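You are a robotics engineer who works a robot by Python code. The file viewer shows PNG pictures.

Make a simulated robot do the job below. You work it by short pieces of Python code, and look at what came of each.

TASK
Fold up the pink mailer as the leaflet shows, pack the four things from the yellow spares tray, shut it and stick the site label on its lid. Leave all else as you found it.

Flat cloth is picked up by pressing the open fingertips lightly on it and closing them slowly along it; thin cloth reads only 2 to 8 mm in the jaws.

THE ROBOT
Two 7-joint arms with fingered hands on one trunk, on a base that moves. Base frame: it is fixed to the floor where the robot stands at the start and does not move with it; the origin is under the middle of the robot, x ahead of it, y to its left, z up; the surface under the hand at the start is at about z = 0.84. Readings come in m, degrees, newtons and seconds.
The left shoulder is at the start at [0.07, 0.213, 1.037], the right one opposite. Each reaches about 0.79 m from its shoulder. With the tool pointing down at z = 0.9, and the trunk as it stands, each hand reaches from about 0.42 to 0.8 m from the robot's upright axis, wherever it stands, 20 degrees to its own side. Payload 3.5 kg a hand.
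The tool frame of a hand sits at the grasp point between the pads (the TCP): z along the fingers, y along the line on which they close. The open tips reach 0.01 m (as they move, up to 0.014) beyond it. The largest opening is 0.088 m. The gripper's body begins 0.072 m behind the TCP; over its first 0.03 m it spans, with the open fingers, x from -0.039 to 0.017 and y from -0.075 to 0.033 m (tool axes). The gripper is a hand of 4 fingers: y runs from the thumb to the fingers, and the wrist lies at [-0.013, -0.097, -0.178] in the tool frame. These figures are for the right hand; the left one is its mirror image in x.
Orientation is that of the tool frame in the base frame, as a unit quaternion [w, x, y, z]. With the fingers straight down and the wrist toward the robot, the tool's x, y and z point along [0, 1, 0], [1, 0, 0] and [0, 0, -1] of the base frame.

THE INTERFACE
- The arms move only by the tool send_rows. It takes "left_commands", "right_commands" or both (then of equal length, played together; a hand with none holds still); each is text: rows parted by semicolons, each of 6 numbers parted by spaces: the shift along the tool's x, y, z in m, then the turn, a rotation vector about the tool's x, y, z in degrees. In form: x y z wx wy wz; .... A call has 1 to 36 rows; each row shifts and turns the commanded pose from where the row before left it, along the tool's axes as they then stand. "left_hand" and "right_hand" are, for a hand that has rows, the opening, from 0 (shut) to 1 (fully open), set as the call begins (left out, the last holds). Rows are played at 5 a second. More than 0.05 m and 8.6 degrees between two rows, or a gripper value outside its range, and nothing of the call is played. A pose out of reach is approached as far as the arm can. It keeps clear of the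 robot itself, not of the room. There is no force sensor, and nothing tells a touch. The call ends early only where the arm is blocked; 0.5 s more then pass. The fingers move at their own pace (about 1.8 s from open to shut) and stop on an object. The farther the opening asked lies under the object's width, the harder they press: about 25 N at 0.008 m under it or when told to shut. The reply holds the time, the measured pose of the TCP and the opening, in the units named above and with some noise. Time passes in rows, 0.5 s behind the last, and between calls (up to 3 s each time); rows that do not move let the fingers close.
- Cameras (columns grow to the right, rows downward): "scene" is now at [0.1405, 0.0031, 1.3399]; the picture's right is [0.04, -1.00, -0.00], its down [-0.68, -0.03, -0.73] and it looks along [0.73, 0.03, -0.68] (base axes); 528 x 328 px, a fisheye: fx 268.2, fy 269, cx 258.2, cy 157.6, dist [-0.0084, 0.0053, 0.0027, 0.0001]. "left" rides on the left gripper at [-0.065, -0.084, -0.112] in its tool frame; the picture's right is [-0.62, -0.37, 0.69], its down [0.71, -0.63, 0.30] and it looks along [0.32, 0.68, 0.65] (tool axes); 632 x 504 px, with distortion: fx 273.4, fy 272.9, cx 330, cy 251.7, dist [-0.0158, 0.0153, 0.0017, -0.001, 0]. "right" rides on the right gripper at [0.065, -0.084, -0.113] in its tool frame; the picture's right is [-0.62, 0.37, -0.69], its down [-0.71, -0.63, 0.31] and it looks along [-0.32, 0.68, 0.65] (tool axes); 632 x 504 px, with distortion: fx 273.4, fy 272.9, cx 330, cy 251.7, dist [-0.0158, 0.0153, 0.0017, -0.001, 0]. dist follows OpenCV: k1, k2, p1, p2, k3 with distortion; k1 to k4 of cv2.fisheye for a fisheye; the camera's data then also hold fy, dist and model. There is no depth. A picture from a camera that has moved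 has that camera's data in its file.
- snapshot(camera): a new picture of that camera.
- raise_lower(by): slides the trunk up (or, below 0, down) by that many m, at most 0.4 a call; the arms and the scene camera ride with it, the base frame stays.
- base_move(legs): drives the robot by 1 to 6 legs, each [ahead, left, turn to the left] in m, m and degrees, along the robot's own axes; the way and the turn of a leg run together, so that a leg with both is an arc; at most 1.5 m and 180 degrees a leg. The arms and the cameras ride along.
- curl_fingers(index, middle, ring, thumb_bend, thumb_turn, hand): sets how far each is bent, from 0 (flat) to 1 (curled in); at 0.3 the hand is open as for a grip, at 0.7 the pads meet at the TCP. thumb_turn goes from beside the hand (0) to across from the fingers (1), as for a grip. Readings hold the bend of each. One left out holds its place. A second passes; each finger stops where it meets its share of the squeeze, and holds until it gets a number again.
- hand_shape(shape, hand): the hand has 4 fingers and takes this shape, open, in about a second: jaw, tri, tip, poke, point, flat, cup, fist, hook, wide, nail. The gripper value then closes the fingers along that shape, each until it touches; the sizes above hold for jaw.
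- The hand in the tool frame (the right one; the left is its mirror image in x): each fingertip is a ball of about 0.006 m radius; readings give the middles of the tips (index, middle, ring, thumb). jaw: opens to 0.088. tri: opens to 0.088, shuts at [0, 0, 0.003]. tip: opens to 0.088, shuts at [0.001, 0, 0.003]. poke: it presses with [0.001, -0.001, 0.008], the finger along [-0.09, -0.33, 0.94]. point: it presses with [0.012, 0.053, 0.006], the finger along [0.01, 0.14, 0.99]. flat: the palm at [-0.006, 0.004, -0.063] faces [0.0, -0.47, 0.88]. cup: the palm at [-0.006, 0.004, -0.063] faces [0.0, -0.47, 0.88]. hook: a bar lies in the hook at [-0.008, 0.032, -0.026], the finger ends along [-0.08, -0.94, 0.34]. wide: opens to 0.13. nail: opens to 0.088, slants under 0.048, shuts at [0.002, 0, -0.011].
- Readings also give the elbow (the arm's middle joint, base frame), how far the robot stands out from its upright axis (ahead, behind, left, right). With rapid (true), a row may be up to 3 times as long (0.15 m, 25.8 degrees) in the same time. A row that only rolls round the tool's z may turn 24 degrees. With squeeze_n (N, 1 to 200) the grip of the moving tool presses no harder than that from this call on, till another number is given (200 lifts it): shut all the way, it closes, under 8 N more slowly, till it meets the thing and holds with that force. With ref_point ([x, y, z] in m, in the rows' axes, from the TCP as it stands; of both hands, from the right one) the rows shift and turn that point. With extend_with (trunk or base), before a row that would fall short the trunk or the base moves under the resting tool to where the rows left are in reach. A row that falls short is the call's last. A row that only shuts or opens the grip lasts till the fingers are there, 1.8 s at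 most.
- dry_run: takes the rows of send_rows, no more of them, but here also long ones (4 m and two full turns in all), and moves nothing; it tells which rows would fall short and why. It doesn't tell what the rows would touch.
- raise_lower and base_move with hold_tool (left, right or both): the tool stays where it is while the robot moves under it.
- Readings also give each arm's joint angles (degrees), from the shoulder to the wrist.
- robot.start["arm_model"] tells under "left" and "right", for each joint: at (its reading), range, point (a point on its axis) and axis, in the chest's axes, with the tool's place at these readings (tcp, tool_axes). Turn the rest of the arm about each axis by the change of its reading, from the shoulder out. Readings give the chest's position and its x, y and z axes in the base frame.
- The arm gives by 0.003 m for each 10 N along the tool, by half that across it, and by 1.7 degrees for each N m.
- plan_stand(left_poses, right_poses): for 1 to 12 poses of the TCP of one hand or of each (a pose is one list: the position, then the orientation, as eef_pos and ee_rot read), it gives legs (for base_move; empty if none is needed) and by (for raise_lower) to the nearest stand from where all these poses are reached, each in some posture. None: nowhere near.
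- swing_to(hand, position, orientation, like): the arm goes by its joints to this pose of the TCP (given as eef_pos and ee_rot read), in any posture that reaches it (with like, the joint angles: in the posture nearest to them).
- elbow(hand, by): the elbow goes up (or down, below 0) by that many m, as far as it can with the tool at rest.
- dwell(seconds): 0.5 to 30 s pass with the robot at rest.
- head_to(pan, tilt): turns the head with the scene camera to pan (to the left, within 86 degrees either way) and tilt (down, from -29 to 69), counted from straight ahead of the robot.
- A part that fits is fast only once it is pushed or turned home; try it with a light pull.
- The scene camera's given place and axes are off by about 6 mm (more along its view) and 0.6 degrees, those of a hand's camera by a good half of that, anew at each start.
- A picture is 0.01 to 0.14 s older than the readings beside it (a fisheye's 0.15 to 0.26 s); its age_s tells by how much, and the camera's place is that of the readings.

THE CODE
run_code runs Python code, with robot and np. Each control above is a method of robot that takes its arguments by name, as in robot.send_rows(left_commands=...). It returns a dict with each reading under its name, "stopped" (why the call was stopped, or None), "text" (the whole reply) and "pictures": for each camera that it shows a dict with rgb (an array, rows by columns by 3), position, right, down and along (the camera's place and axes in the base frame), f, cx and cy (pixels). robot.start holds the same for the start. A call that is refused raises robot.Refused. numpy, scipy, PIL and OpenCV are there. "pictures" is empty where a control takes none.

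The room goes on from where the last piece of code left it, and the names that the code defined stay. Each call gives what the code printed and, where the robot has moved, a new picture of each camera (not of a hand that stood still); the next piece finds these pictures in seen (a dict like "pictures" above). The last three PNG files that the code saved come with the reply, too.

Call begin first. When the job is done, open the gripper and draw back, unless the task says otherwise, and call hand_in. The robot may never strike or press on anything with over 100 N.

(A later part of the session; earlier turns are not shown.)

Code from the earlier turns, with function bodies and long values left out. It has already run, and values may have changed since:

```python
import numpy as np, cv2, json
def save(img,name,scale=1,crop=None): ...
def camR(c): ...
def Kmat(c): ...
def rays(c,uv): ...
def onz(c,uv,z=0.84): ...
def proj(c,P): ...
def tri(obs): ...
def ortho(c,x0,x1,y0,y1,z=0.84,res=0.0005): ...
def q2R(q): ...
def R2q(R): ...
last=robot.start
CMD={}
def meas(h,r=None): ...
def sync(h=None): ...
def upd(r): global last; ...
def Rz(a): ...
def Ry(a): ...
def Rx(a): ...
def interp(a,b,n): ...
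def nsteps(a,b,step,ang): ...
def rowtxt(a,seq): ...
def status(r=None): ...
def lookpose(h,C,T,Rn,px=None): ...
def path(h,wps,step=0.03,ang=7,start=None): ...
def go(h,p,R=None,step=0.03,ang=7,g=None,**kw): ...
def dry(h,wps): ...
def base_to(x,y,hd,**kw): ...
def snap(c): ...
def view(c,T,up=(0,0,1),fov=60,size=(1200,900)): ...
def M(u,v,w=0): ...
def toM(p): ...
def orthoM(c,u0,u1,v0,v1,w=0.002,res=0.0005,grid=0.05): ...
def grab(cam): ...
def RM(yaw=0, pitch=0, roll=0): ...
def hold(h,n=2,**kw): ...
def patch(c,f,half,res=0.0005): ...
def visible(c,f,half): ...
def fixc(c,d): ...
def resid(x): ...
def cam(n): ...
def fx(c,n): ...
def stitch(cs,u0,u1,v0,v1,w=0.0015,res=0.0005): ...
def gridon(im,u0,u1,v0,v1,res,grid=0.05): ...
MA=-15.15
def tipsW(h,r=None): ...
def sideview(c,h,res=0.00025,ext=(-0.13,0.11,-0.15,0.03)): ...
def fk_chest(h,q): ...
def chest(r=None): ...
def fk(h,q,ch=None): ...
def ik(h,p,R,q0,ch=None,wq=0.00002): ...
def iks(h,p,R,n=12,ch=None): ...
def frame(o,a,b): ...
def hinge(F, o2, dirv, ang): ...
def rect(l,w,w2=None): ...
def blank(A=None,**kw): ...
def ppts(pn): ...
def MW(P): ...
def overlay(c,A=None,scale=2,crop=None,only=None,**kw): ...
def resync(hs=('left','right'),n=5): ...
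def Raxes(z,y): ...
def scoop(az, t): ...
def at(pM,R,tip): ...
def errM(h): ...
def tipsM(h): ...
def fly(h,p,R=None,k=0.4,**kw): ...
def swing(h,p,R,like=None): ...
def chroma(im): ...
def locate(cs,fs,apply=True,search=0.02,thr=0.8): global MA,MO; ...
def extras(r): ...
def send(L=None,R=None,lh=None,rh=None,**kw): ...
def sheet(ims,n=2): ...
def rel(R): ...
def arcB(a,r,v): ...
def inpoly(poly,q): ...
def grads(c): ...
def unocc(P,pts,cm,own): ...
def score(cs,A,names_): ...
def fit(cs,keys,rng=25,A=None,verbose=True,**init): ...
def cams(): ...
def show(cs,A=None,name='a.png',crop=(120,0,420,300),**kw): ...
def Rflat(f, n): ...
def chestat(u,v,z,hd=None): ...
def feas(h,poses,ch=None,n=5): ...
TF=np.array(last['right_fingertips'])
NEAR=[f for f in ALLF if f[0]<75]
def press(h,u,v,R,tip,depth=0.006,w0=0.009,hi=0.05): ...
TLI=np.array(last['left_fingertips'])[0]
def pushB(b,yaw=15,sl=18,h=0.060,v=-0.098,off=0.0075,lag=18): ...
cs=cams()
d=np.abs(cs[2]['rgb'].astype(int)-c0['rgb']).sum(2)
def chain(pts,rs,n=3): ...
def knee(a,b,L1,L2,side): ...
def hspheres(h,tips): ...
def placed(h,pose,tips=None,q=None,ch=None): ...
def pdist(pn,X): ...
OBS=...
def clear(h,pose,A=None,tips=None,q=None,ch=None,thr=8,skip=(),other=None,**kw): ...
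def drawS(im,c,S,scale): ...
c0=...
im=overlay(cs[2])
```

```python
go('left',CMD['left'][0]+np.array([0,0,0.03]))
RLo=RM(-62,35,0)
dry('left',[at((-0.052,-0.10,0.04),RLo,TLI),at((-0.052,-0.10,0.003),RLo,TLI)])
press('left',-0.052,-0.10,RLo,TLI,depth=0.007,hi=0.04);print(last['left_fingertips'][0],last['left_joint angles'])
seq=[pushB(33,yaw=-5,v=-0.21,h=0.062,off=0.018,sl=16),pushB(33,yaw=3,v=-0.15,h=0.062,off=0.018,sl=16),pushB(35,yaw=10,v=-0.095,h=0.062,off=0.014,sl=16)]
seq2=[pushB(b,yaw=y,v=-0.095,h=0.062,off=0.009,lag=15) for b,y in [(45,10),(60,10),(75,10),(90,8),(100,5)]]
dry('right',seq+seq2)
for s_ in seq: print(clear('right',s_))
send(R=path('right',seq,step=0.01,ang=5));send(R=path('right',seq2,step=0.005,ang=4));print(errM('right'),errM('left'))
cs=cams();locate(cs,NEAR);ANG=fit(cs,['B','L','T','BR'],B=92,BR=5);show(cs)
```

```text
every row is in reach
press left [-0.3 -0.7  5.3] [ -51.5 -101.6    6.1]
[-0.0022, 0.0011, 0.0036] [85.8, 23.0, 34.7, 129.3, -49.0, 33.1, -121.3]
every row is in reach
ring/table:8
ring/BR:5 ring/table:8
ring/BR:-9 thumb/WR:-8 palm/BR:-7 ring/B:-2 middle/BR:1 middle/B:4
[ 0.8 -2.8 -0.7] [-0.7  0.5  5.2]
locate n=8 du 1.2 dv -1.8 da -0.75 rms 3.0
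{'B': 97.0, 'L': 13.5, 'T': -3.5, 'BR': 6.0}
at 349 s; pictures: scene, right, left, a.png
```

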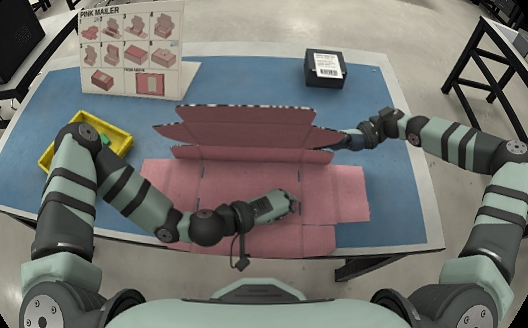

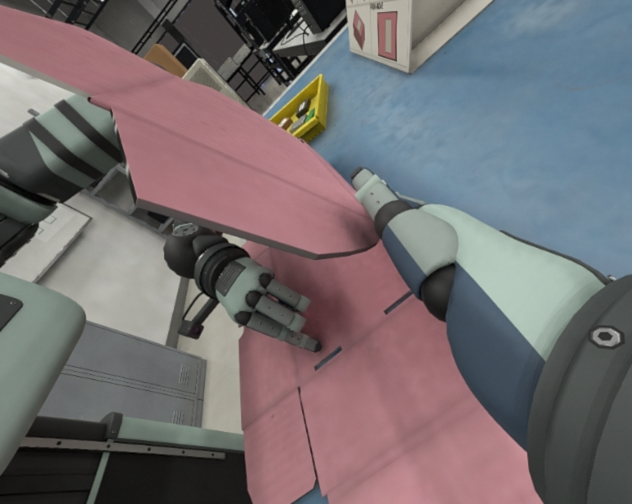

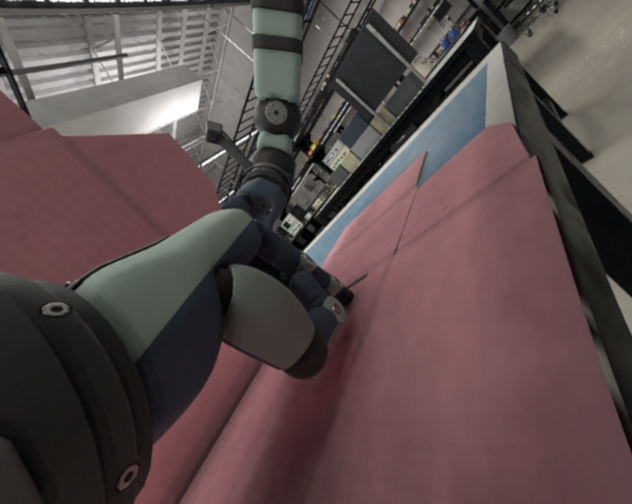

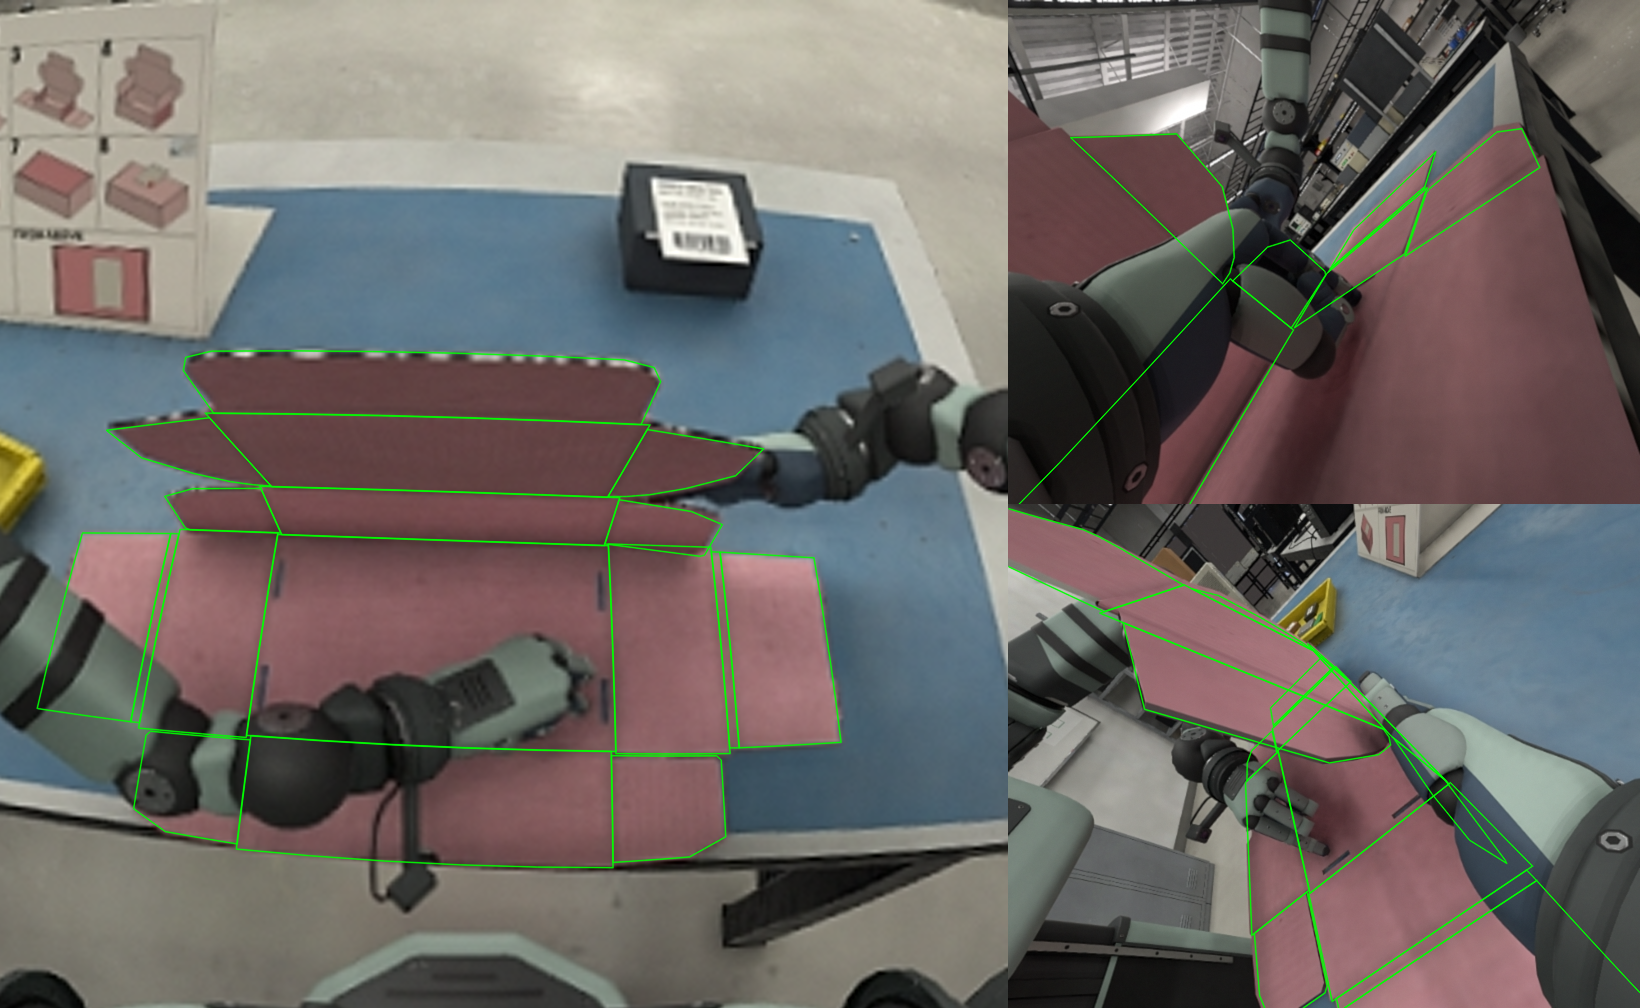

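```python
def pB(b): return pushB(b,yaw=np.interp(b,[75,90,100,125],[10,8,5,0]),v=-0.095,h=0.062,off=0.009,lag=15)
seq=[pB(b) for b in (107,114,121)];dry('right',seq)
send(R=path('right',seq,step=0.004,ang=4));print(errM('right'),errM('left'))
cs=cams();A1=fit(cs,['B','L','T','BR'],B=118,BR=5,rng=15);show(cs,A1,'b.png')
send(R=path('right',[pB(b) for b in (110,100,90,80,68)],step=0.005,ang=4));upd(robot.dwell(seconds=1))
cs=cams();ANG=fit(cs,['B','L','T','BR'],B=88,BR=5);show(cs)
```

```text
every row is in reach
[ 1.2  0.2 -0.4] [-0.7  0.3  5.1]
{'B': 118.0, 'L': 3.5, 'T': -0.5, 'BR': 4.5}
{'B': 83.0, 'L': 11.0, 'T': -3.0, 'BR': 5.0}
at 358 s; pictures: scene, right, b.png, a.png
```

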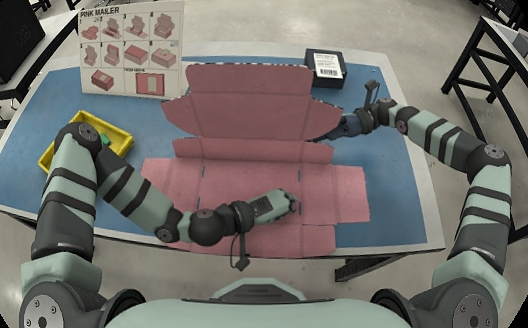

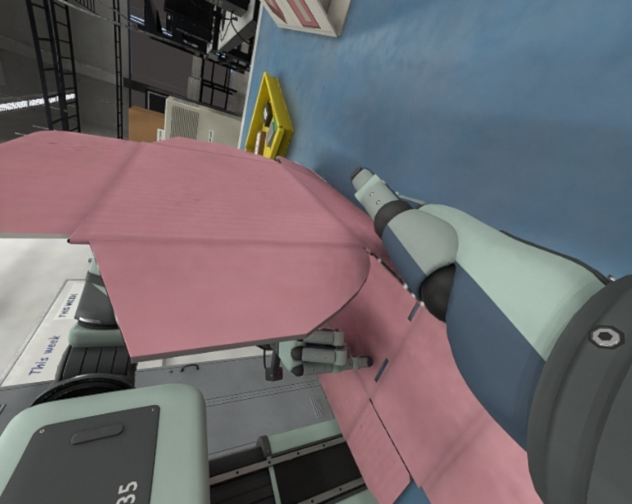

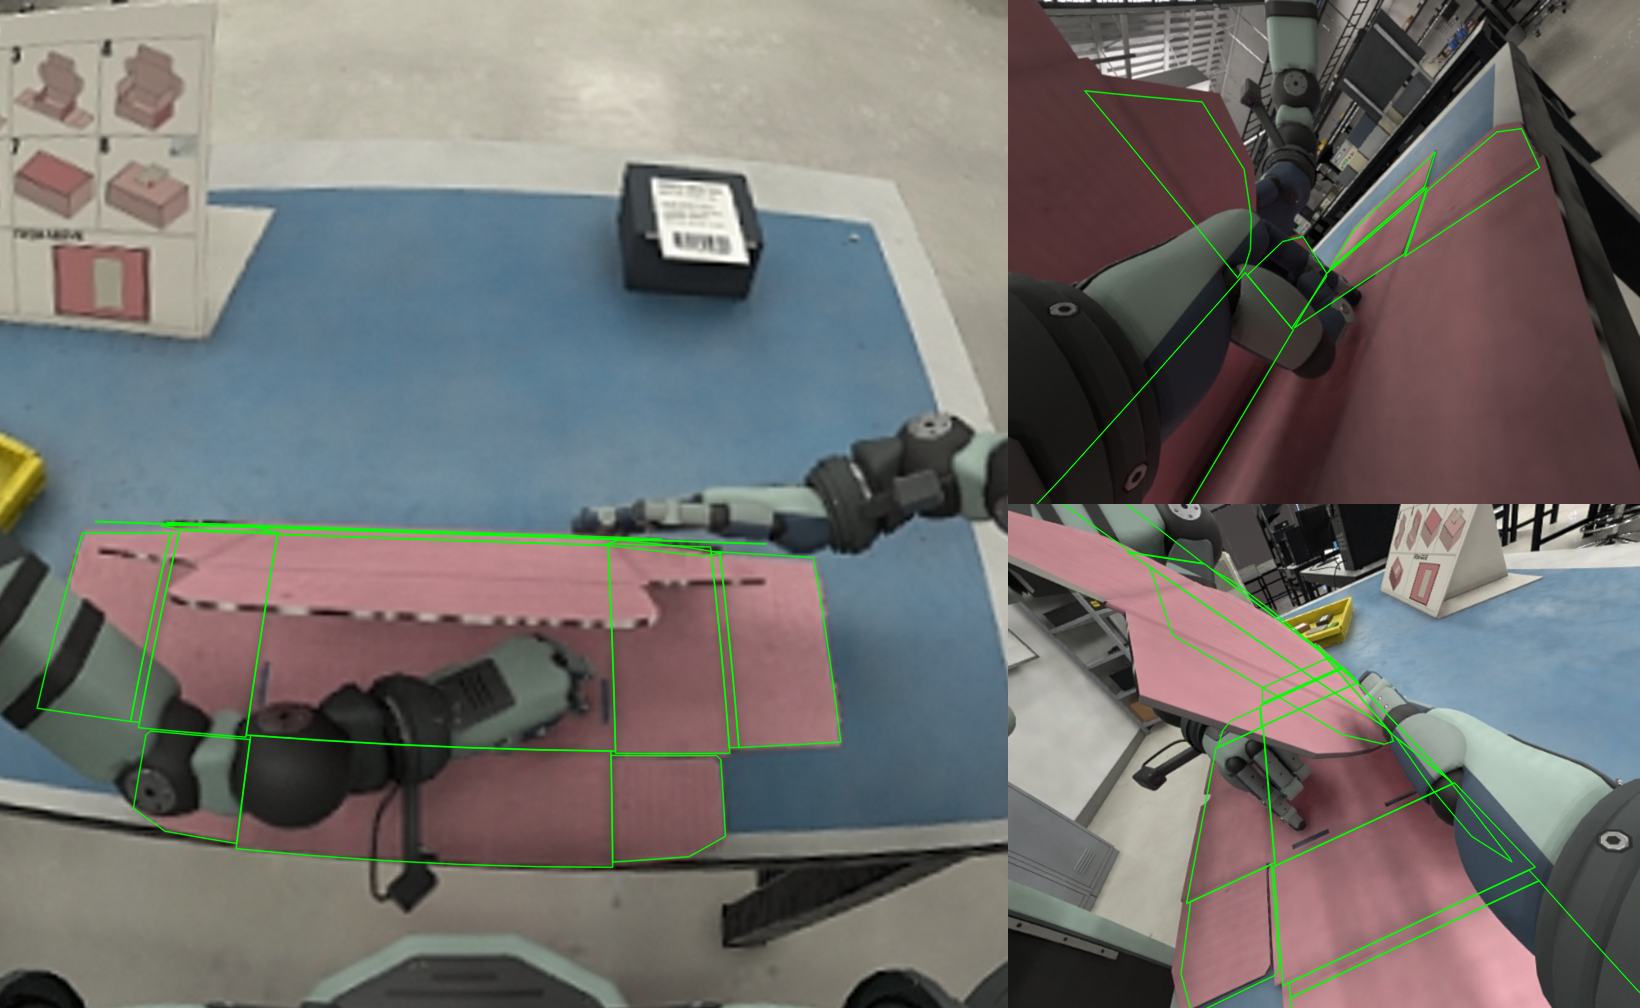

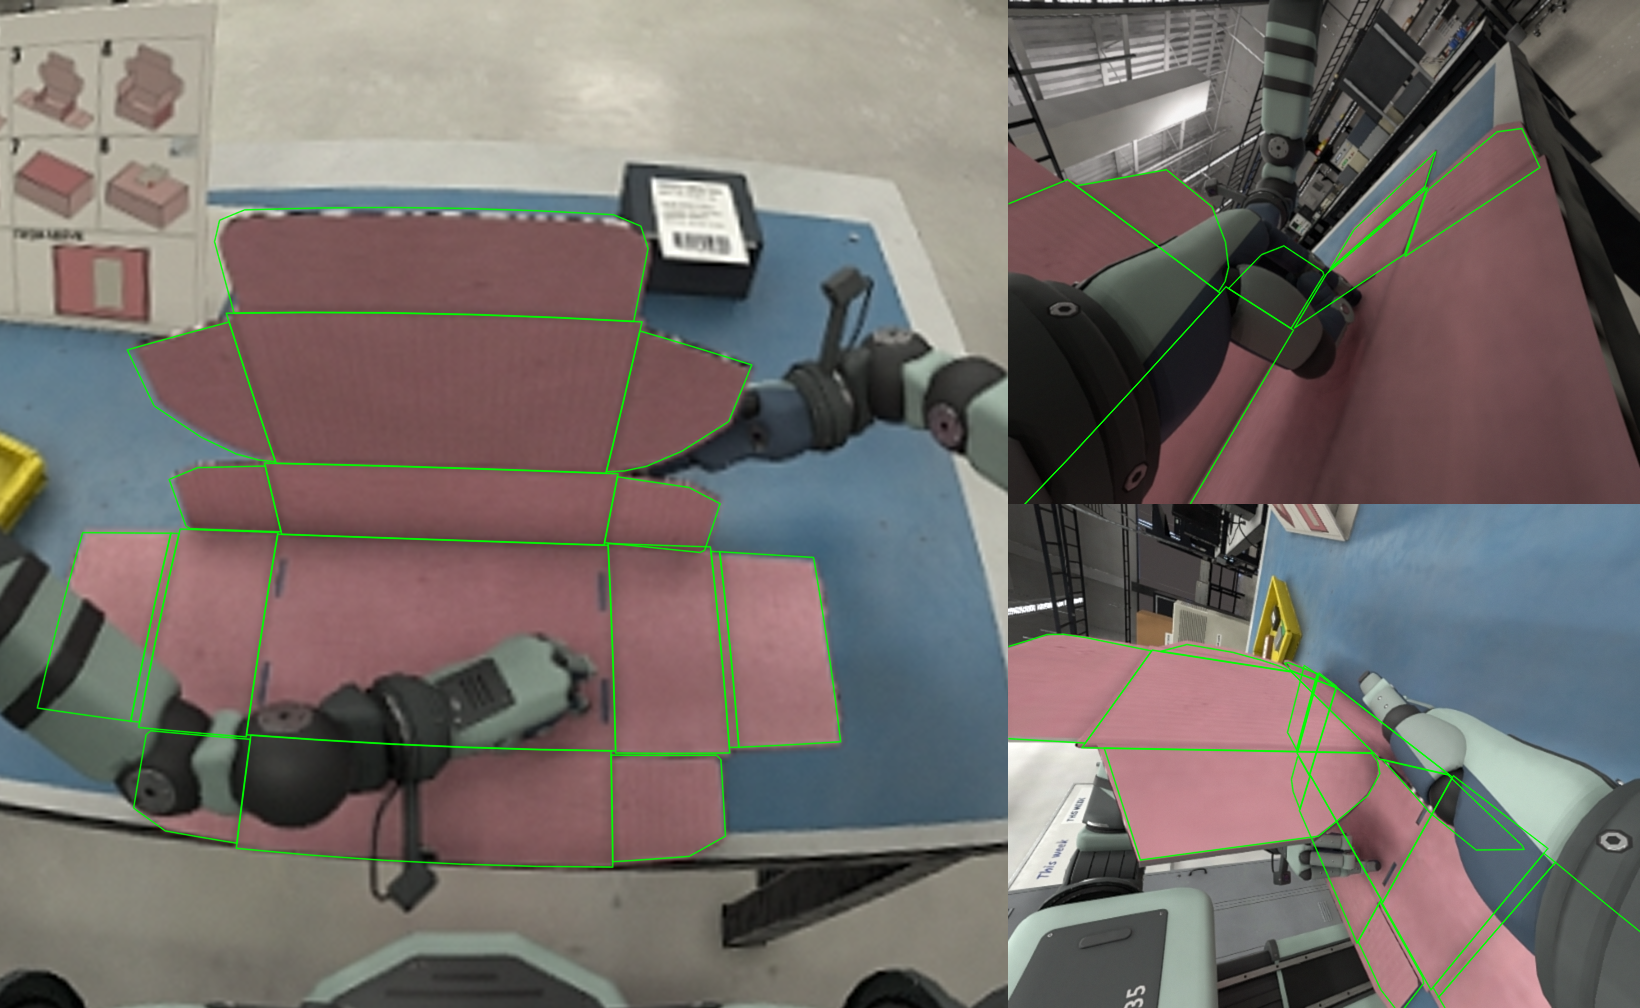

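```python
send(R=path('right',[pB(b) for b in (80,90,100,110,120,127)],step=0.005,ang=4));print(errM('right'),errM('left'))
send(R=path('right',[pB(b) for b in (120,110,100,90,80,72)],step=0.005,ang=4));upd(robot.dwell(seconds=1))
cs=cams();ANG=fit(cs,['B','L','T','BR'],B=88,BR=5,rng=10);show(cs)
```

```text
[-0.7 -1.   0.6] [-0.4  0.4  5.2]
{'B': 94.0, 'L': 9.5, 'T': 3.5, 'BR': 1.5}
at 370 s; pictures: scene, right, a.png
```

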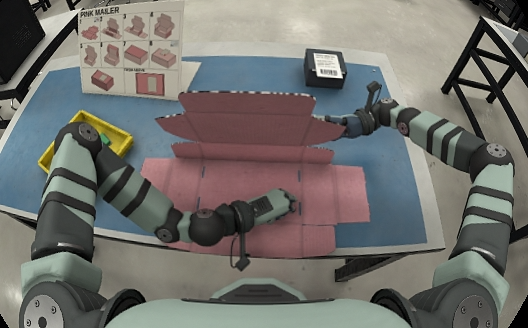

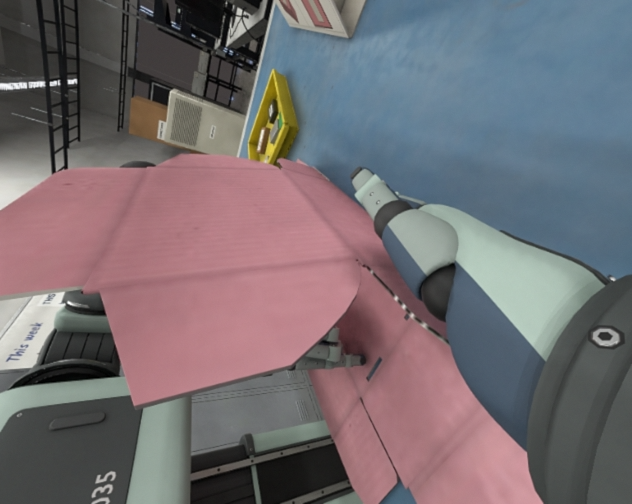

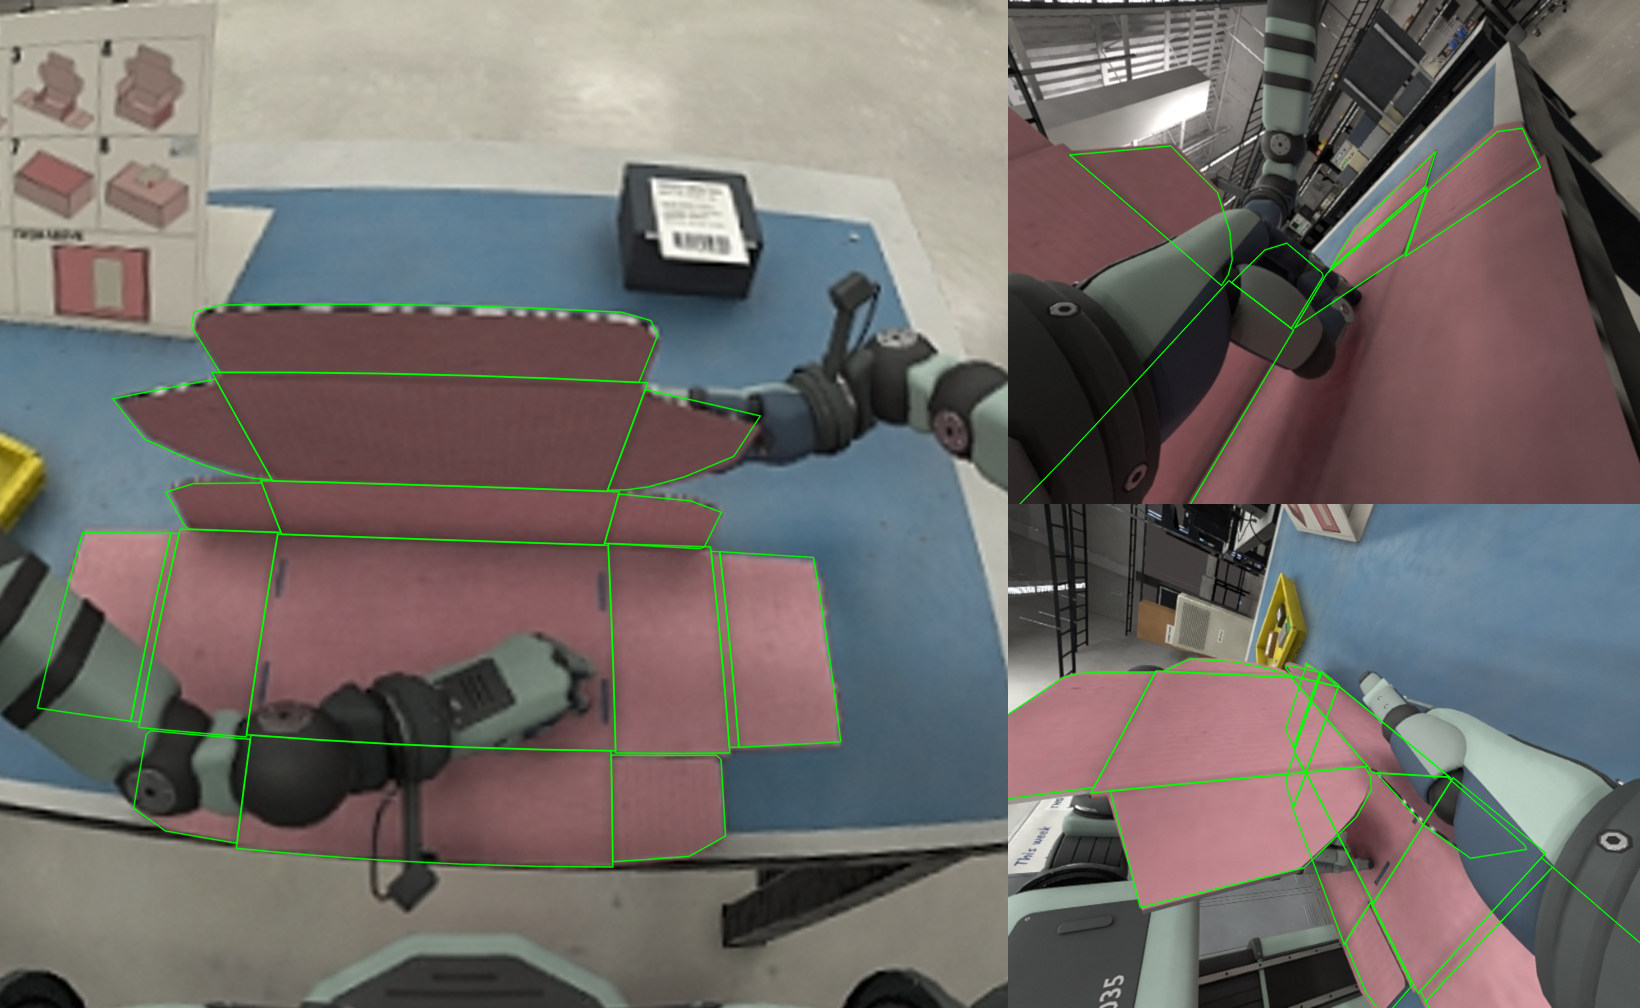

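```python
def lidpt(B,L,s,v,off):
    b,l=np.radians(B),np.radians(B+L)
    return np.array([0.079+0.078*np.cos(b)+s*np.cos(l)-off*np.sin(l),v,0.0015+0.078*np.sin(b)+s*np.sin(l)+off*np.cos(l)])
def pushLback(B,L,v=-0.09,off=0.008,s=0.135,yaw=25,sl=18):
    l=np.radians(np.clip(B+L,55,90));y,s_=np.radians(yaw),np.radians(sl)
    return at(lidpt(B,L,s,v,off),Rflat([np.sin(y)*np.cos(s_),np.cos(y)*np.cos(s_),-np.sin(s_)],[-np.sin(l),0,np.cos(l)]),TF[1])
p,R=CMD['right']
out1=(p+Rz(MA)@np.array([0.0,-0.125,0.01]),Rz(-8)@R)
a=pushLback(93,11,v=-0.23,off=0.035);b=pushLback(93,11,v=-0.09,off=0.03)
OL=placed('left',meas('left'),q=last['left_joint angles'])
for P in path('right',[out1,a,b],step=0.04,ang=15): print(clear('right',P,other=OL),end=' | ')
st=[(90,6),(82,-2),(76,-12),(72,-22),(70,-32)]
for B_,L_ in st: print('\n',clear('right',pushLback(B_,L_),B=B_,L=L_,other=OL),end='')
print();dry('right',[out1,a,b]+[pushLback(*x) for x in st])
```

```text
|  |  |  |  |  |  |  |  |  |  |  |  | 
 index/T:-2 index/L:0 middle/L:0 middle/WR:5 ring/WR:5 ring/L:6 index/WR:7
 middle/L:0 index/L:2 index/T:2 ring/L:5 ring/WR:5 index/WR:7 middle/WR:7
 middle/L:1 index/L:3 index/T:3 index/WR:6 ring/L:6 ring/WR:6 middle/WR:7
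 middle/L:1 index/L:5 ring/L:5 ring/WR:5 index/T:6 index/WR:6 middle/WR:7
 middle/L:1 ring/L:1 ring/WR:2 middle/WR:7
every row is in reach
at 370 s; pictures: scene
```

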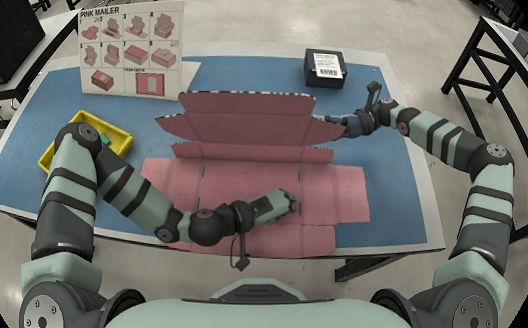

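```python
send(R=path('right',[out1,a,b],step=0.02))
send(R=path('right',[pushLback(*x) for x in st[:3]],step=0.008,ang=4))
cs=cams();A1=fit(cs,['B','L','T'],B=75,L=-8,T=0,rng=15)
send(R=path('right',[pushLback(*x) for x in st[3:4]],step=0.008,ang=4));print(errM('right'),errM('left'))
cs=cams();A1=fit(cs,['B','L','T'],B=66,L=-14,T=0,rng=15);show(cs,A1)
```

```text
{'B': 65.0, 'L': 4.5, 'T': 9.0}
[-0.6  0.6 -1.9] [-1.   0.3  5. ]
{'B': 54.0, 'L': 4.0, 'T': 12.5}
at 381 s; pictures: scene, right, a.png
```

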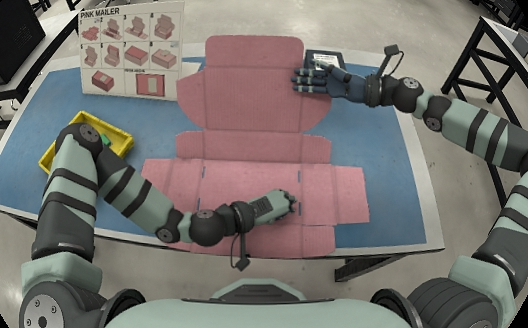

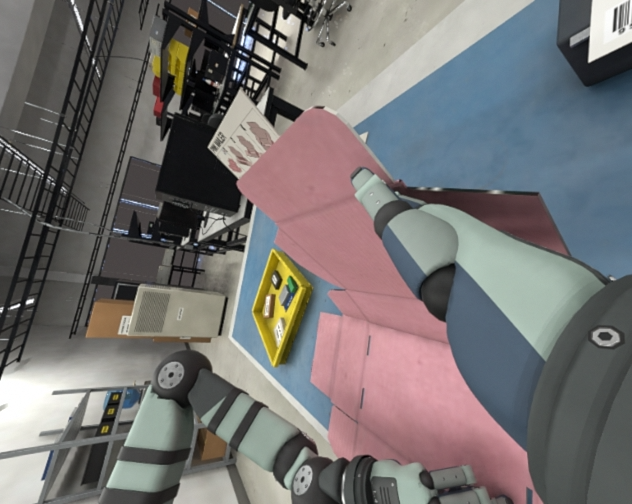

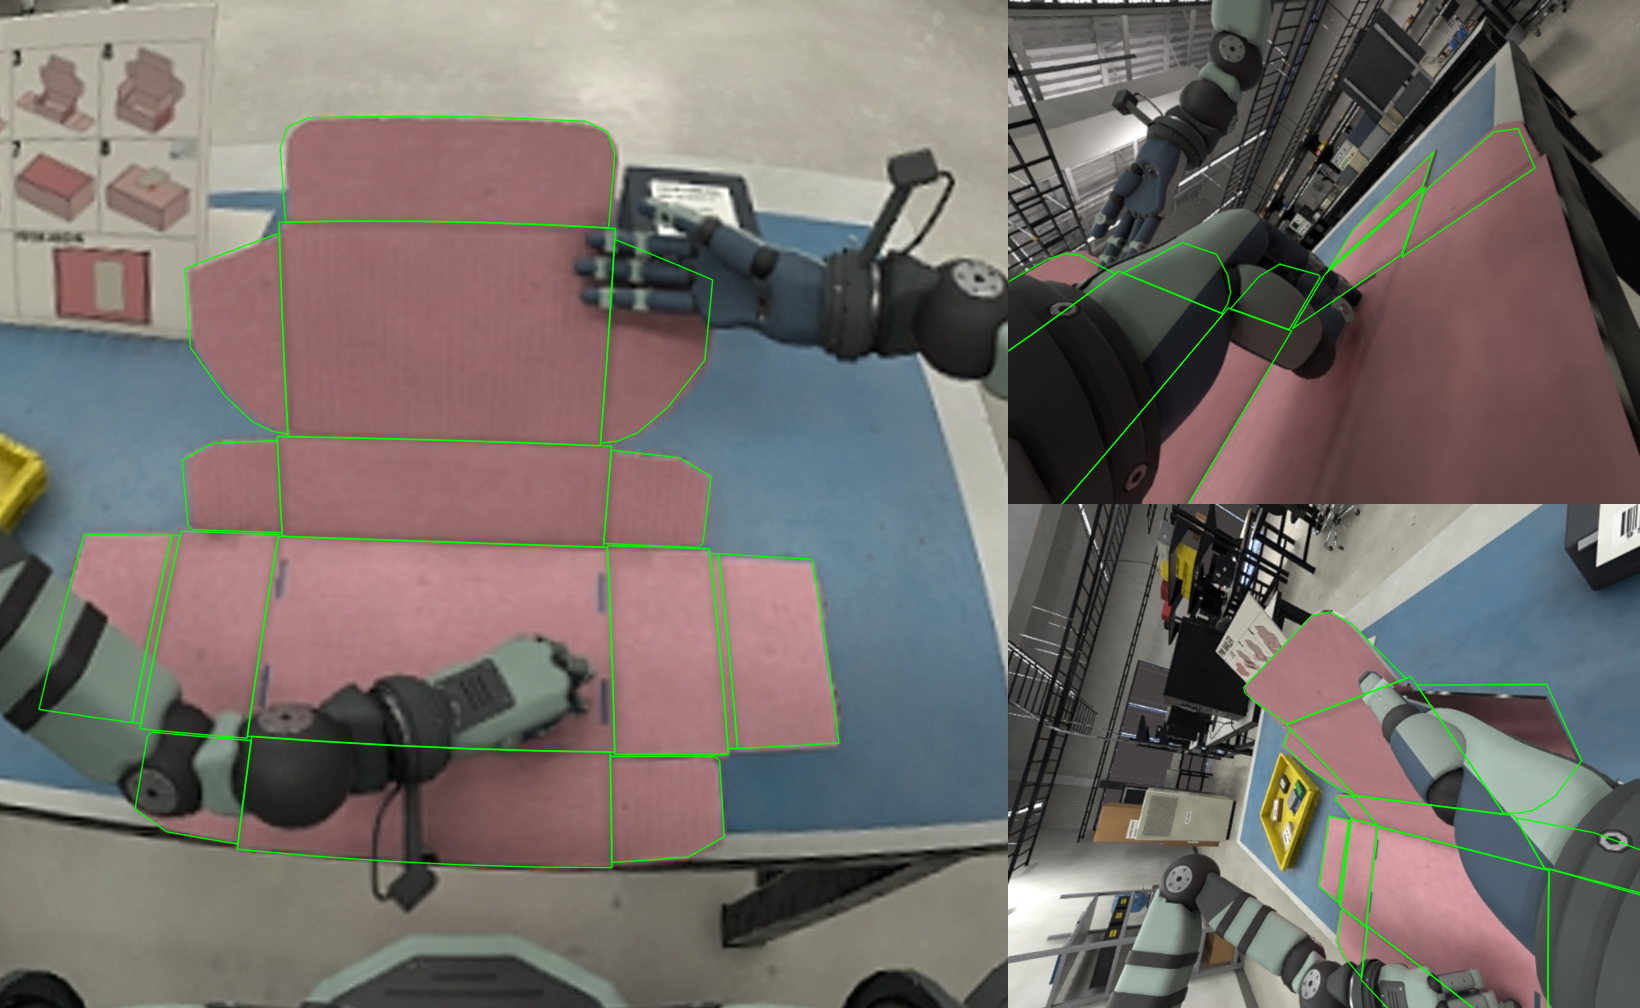

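```python
send(R=path('right',[pushLback(*x) for x in st[2::-1]]+[b],step=0.008,ang=4));upd(robot.dwell(seconds=1))
cs=cams();ANG=fit(cs,['B','L','T'],B=75,L=8,T=0,rng=20);show(cs)
```

```text
{'B': 57.0, 'L': 17.5, 'T': -3.5}
at 388 s; pictures: scene, right, a.png
```

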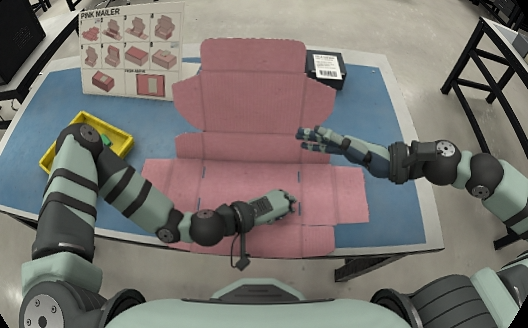

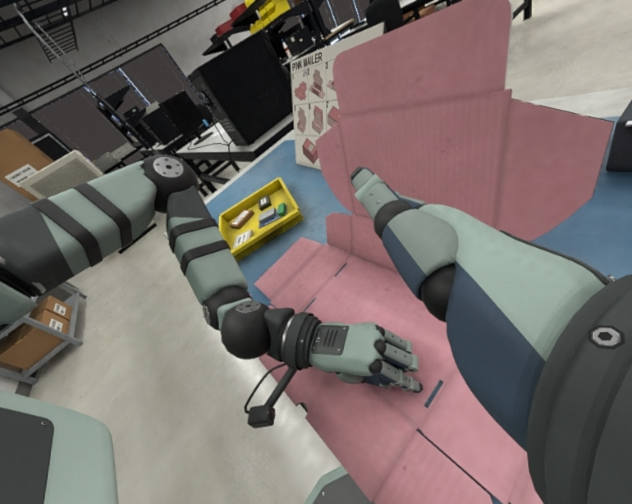

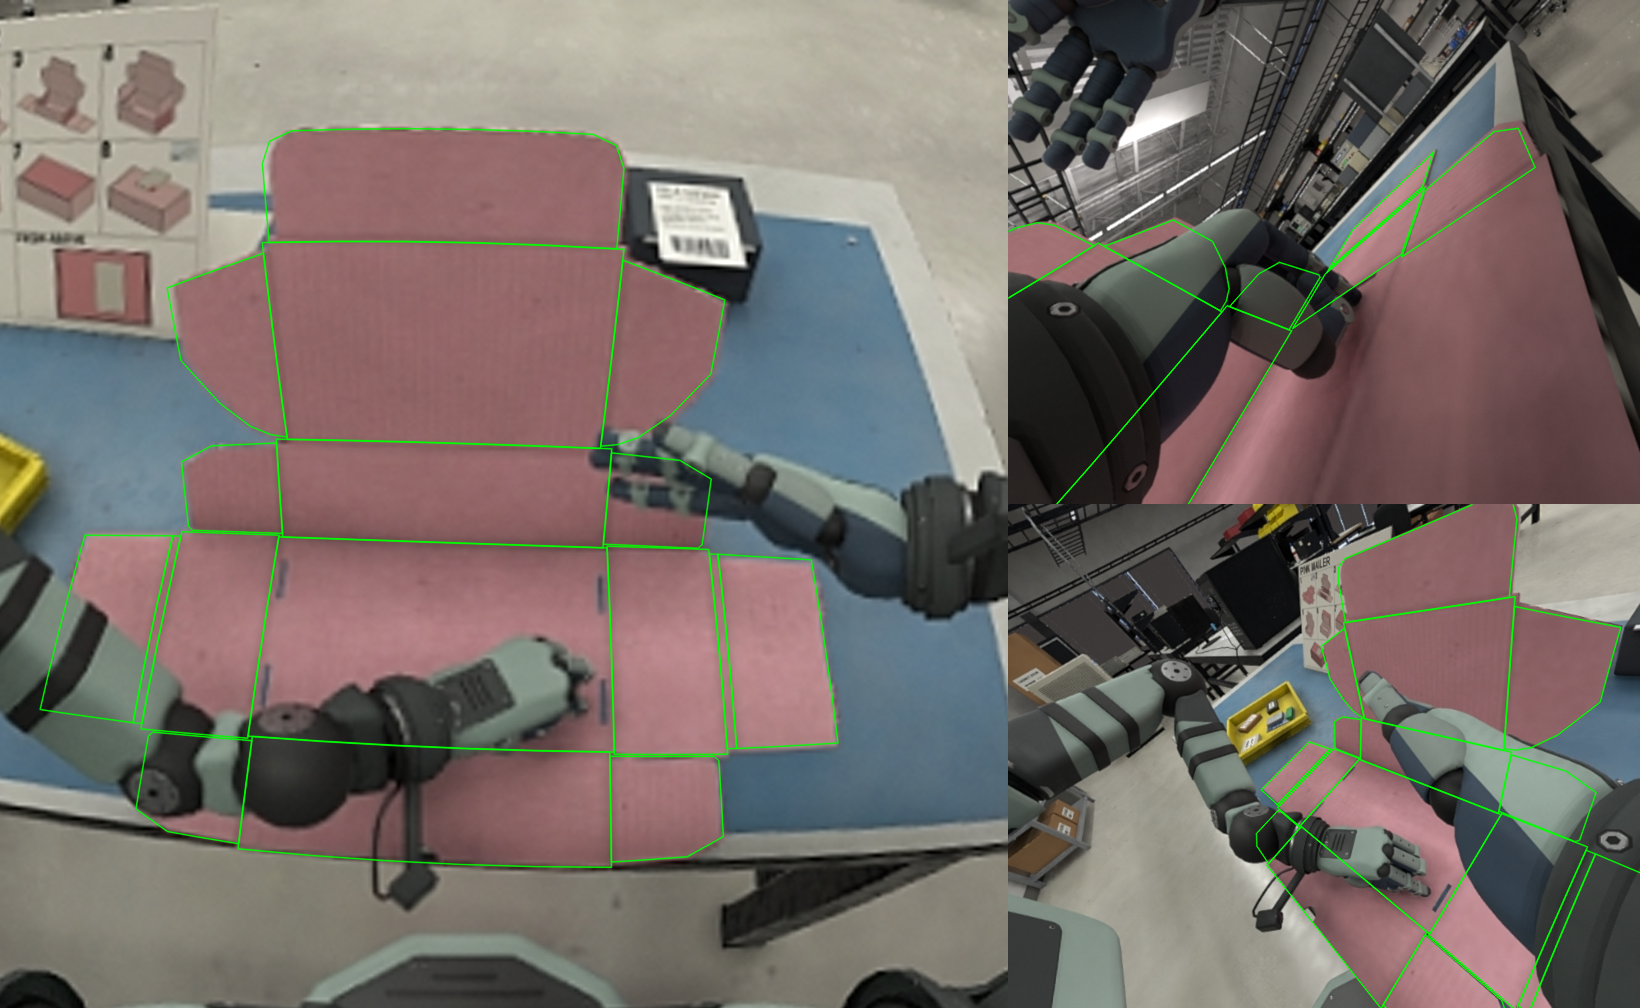

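```python
ANG.update(B=60,L=12,T=-2)
for u,v,yw,pi,ro in [(-0.02,-0.09,-75,0,-15),(-0.02,-0.09,-75,0,-22),(-0.02,-0.09,-85,-10,-12),(-0.02,-0.09,-65,-10,-15),(-0.03,-0.09,-75,-10,-20)]:
    P=at((u,v,0.009),RM(yw,pi,ro),TLI);q,e=ik('left',*P,[122.2, 6.7, 33.3, 119.3, -2.0, 8.9, -64.9])
    print((u,v,yw,pi,ro),q.round(),round(e,4),toM(fk('left',q)[2][[5,4,3]]).round(3).ravel(),'\n     ',clear('left',P,q=q,B=125,L=-42,thr=12,skip=('base',)))
```

```text
(-0.02, -0.09, -75, 0, -15) [115.   5.  37. 107.  -4. -10. -59.] 0.0 [ 0.014  0.02   0.179  0.005  0.067  0.233 -0.055  0.2    0.403] 
      arm/L:-12 wrist/L:-9 palm/L:-7 palm/B:-5 arm/T:-4 ring/B:-4 ring/L:-4 ring/WR:0 index/table:2 palm/WR:3 ring/BR:8 middle/B:10 middle/L:10 middle/WR:10
(-0.02, -0.09, -75, 0, -22) [112.   7.  37. 102.  -6. -18. -57.] 0.0 [ 0.033  0.025  0.17   0.02   0.075  0.221 -0.05   0.208  0.386] 
      arm/L:-33 wrist/L:-30 arm/T:-19 palm/L:-14 palm/B:-12 ring/B:-9 ring/L:-7 arm/WL:-1 ring/WR:1 index/table:2 middle/B:2 middle/L:2 middle/WR:3 palm/WR:4 ring/BR:8 middle/BR:9 wrist/T:9
(-0.02, -0.09, -85, -10, -12) [119.  -4.  38. 100.   1. -22. -62.] 0.0 [ 0.029 -0.02   0.196  0.013  0.02   0.253 -0.061  0.153  0.417] 
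      arm/L:-25 wrist/L:-23 arm/T:-18 wrist/T:-10 palm/L:-5 palm/B:-2 palm/WR:-2 palm/BR:1 index/table:2 ring/B:3 ring/WR:3 ring/BR:4 ring/L:7
(-0.02, -0.09, -65, -10, -15) [118.   0.  39. 106.   5. -11. -46.] 0.0 [ 0.011 -0.004  0.192 -0.001  0.035  0.252 -0.06   0.174  0.417] 
      palm/L:-12 palm/B:-11 arm/L:-8 ring/B:-8 ring/L:-7 wrist/L:-5 ring/WR:-3 arm/T:-1 palm/WR:-1 index/table:2 middle/B:3 middle/L:3 middle/WR:4 ring/BR:4 middle/BR:6 wrist/T:6 palm/BR:8
(-0.03, -0.09, -75, -10, -20) [116.  -0.  39. 100.   1. -22. -53.] 0.0 [ 0.031 -0.006  0.186  0.016  0.036  0.243 -0.055  0.173  0.405] 
      arm/L:-28 wrist/L:-26 arm/T:-19 palm/L:-5 palm/B:-4 wrist/T:-4 palm/WR:-2 index/table:2 ring/B:2 ring/L:2 palm/BR:3 ring/BR:3 ring/WR:3
at 388 s; pictures: none, as the robot has not moved
```

```python
RLb=RM(-80,-10,-15);P=at((-0.04,-0.09,0.009),RLb,TLI);q,e=ik('left',*P,[122.2, 6.7, 33.3, 119.3, -2.0, 8.9, -64.9])
print(clear('left',P,q=q,B=124,L=-42,thr=12,skip=('base',)))
back=[a,(out1[0]+Rz(MA)@np.array([0.0,0,0.03]),out1[1]),pushB(52,yaw=-3,v=-0.22,h=0.062,off=0.018),pushB(52,yaw=8,v=-0.095,h=0.062,off=0.018)]
for P_ in path('right',back,step=0.04,ang=15): print(clear('right',P_),end=' | ')
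dry('right',back)
send(R=path('right',back[:3],step=0.02))
go('left',CMD['left'][0]+np.array([0,0,0.03]))
press('left',-0.04,-0.09,RLb,TLI,depth=0.006,hi=0.04)
go('right',*back[3],step=0.01)
send(R=path('right',[pB(b_) for b_ in (65,80,90,100,110)],step=0.005,ang=4));print(errM('right'),errM('left'))
cs=cams();locate(cs,NEAR,apply=False);A1=fit(cs,['B','L','T'],B=106,L=-12,T=0,rng=15);show(cs,A1)
```

```text
arm/L:-6 wrist/L:-3 arm/T:1 index/table:2 wrist/T:8
 |  |  |  |  |  |  |  |  |  | ring/BR:8 | ring/BR:7 | palm/BR:5 ring/B:7 | every row is in reach
press left [ 1.  -1.9  3.6] [-39.9 -86.9   9. ]
[ 1.6 -2.8 -0.7] [ 0.3 -0.   3.1]
locate n=10 du -1.0 dv 0.5 da -1.39 rms 0.8
{'B': 98.5, 'L': -5.5, 'T': 10.0}
at 407 s; pictures: scene, right, left, a.png
```

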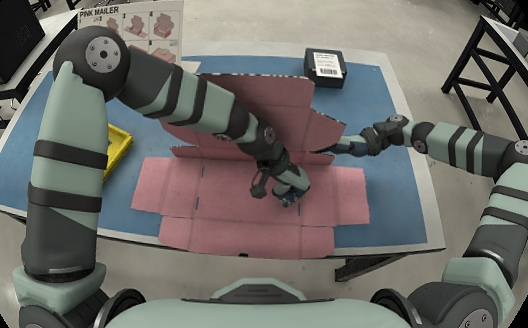

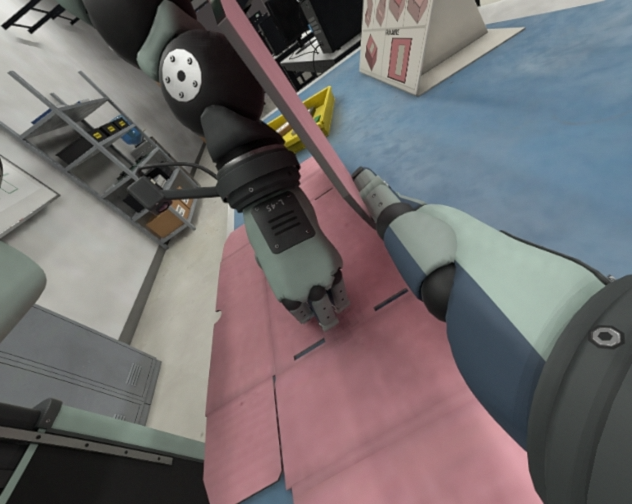

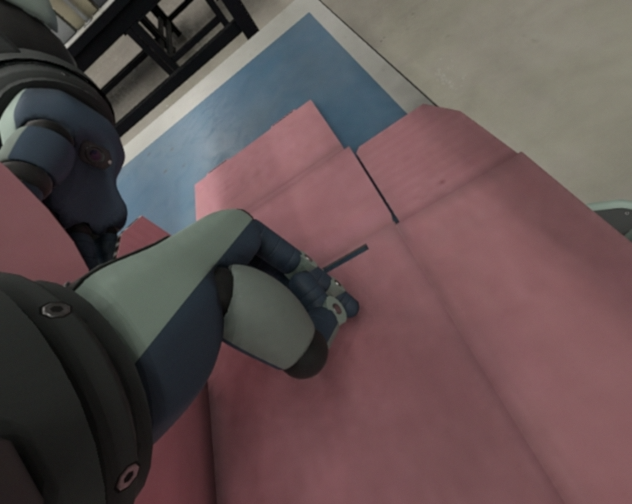

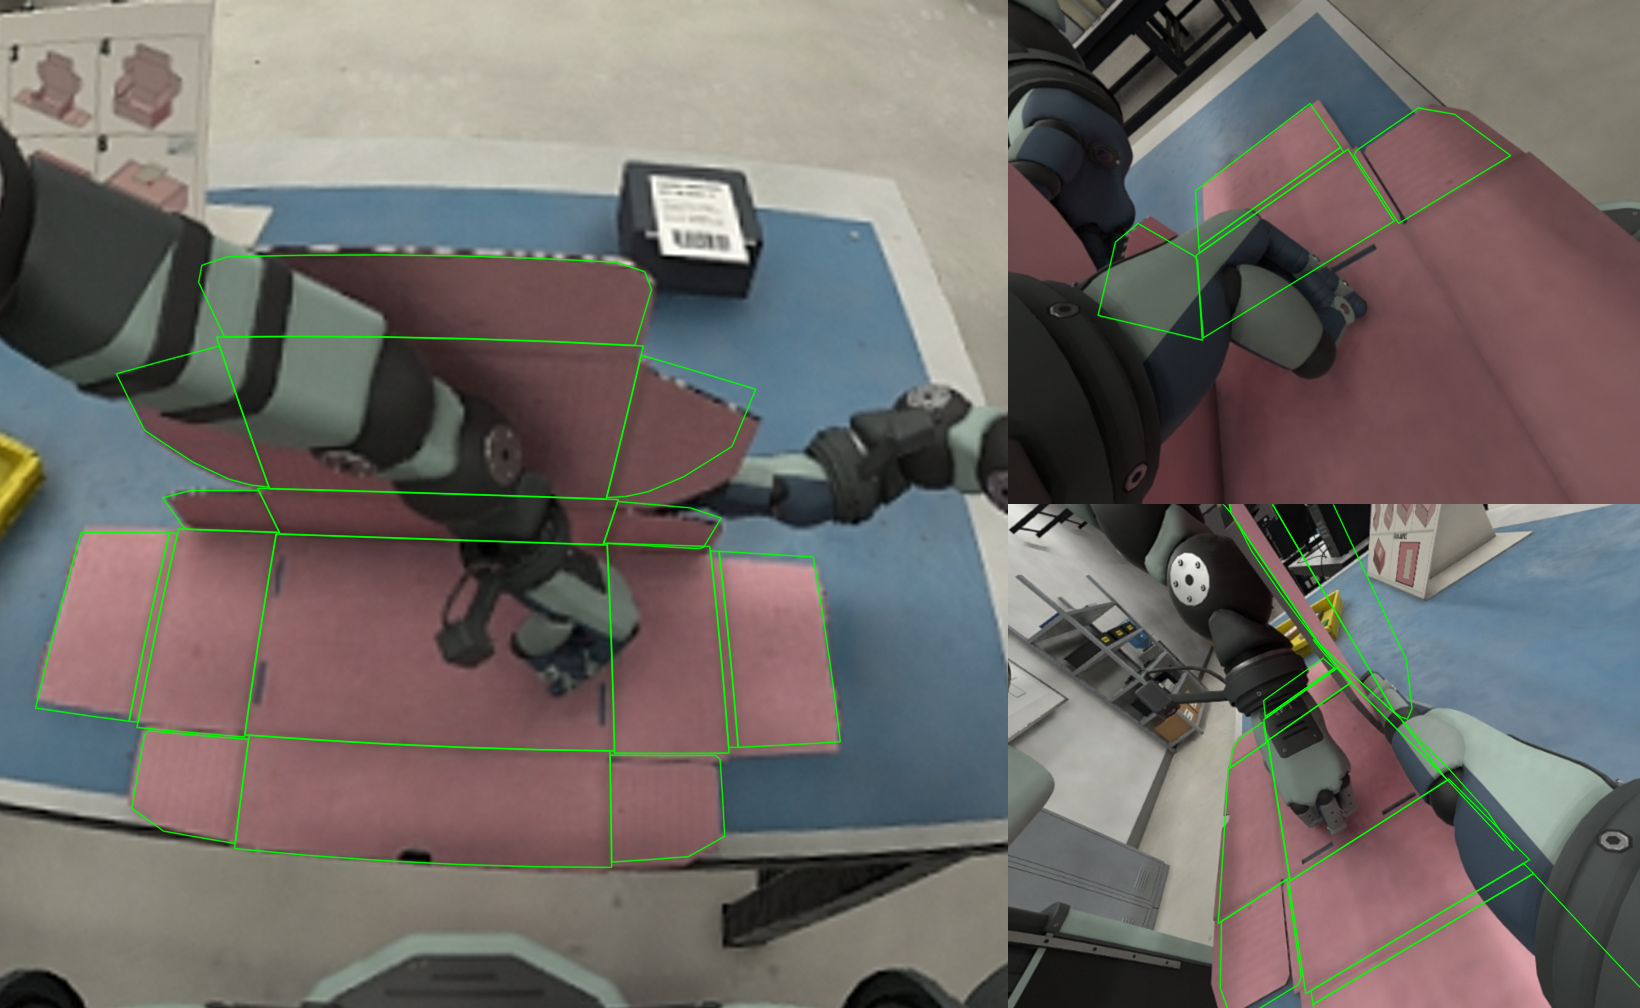

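```python
locate(cs,NEAR)
def pB2(b,lag=55,h=0.062,v=-0.100,off=0.0075,yaw=5,sl=18):
    a=np.radians(b);e=np.array([np.cos(a),0,np.sin(a)]);n=np.array([-np.sin(a),0,np.cos(a)]);y,s_=np.radians(yaw),np.radians(sl)
    a2=np.radians(b-lag);n2=np.array([-np.sin(a2),0,np.cos(a2)])
    return at(np.array([0.079,v,0.0015])+h*e-off*n,Rflat([-np.sin(y)*np.cos(s_),np.cos(y)*np.cos(s_),-np.sin(s_)],n2),TF[2])
for b_,L_ in [(100,-12),(112,-28),(124,-42)]: print(clear('right',pB2(b_),B=b_,L=L_))
go('left',CMD['left'][0]+np.array([0,0,-0.003]))
seq=[pB2(b_) for b_ in (100,108,116,124)];dry('right',seq)
send(R=path('right',seq,step=0.004,ang=4));print(errM('right'),errM('left'),tipsM('right')[2],last['right_fingertips'])
cs=cams();locate(cs,NEAR);A1=fit(cs,['B','L','T','WR'],B=116,L=-30,T=0,rng=15);show(cs,A1)
```

```text
locate n=10 du -1.0 dv 0.5 da -1.39 rms 0.8
ring/B:0
ring/B:0
thumb/WR:-1 ring/B:0
every row is in reach
[ 3.  -1.   1.4] [0.8 2.7 8. ] [  58.7 -102.3   62.1] [[0.0096, 0.0812, -0.0211], [-0.009, 0.0886, -0.0162], [-0.0257, 0.0828, -0.0219], [0.0341, 0.0471, -0.0402]]
locate n=11 du -0.9 dv -0.6 da -0.38 rms 0.4
{'B': 111.0, 'L': -23.0, 'T': 3.0, 'WR': 2.0}
at 415 s; pictures: scene, right, left, a.png
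```

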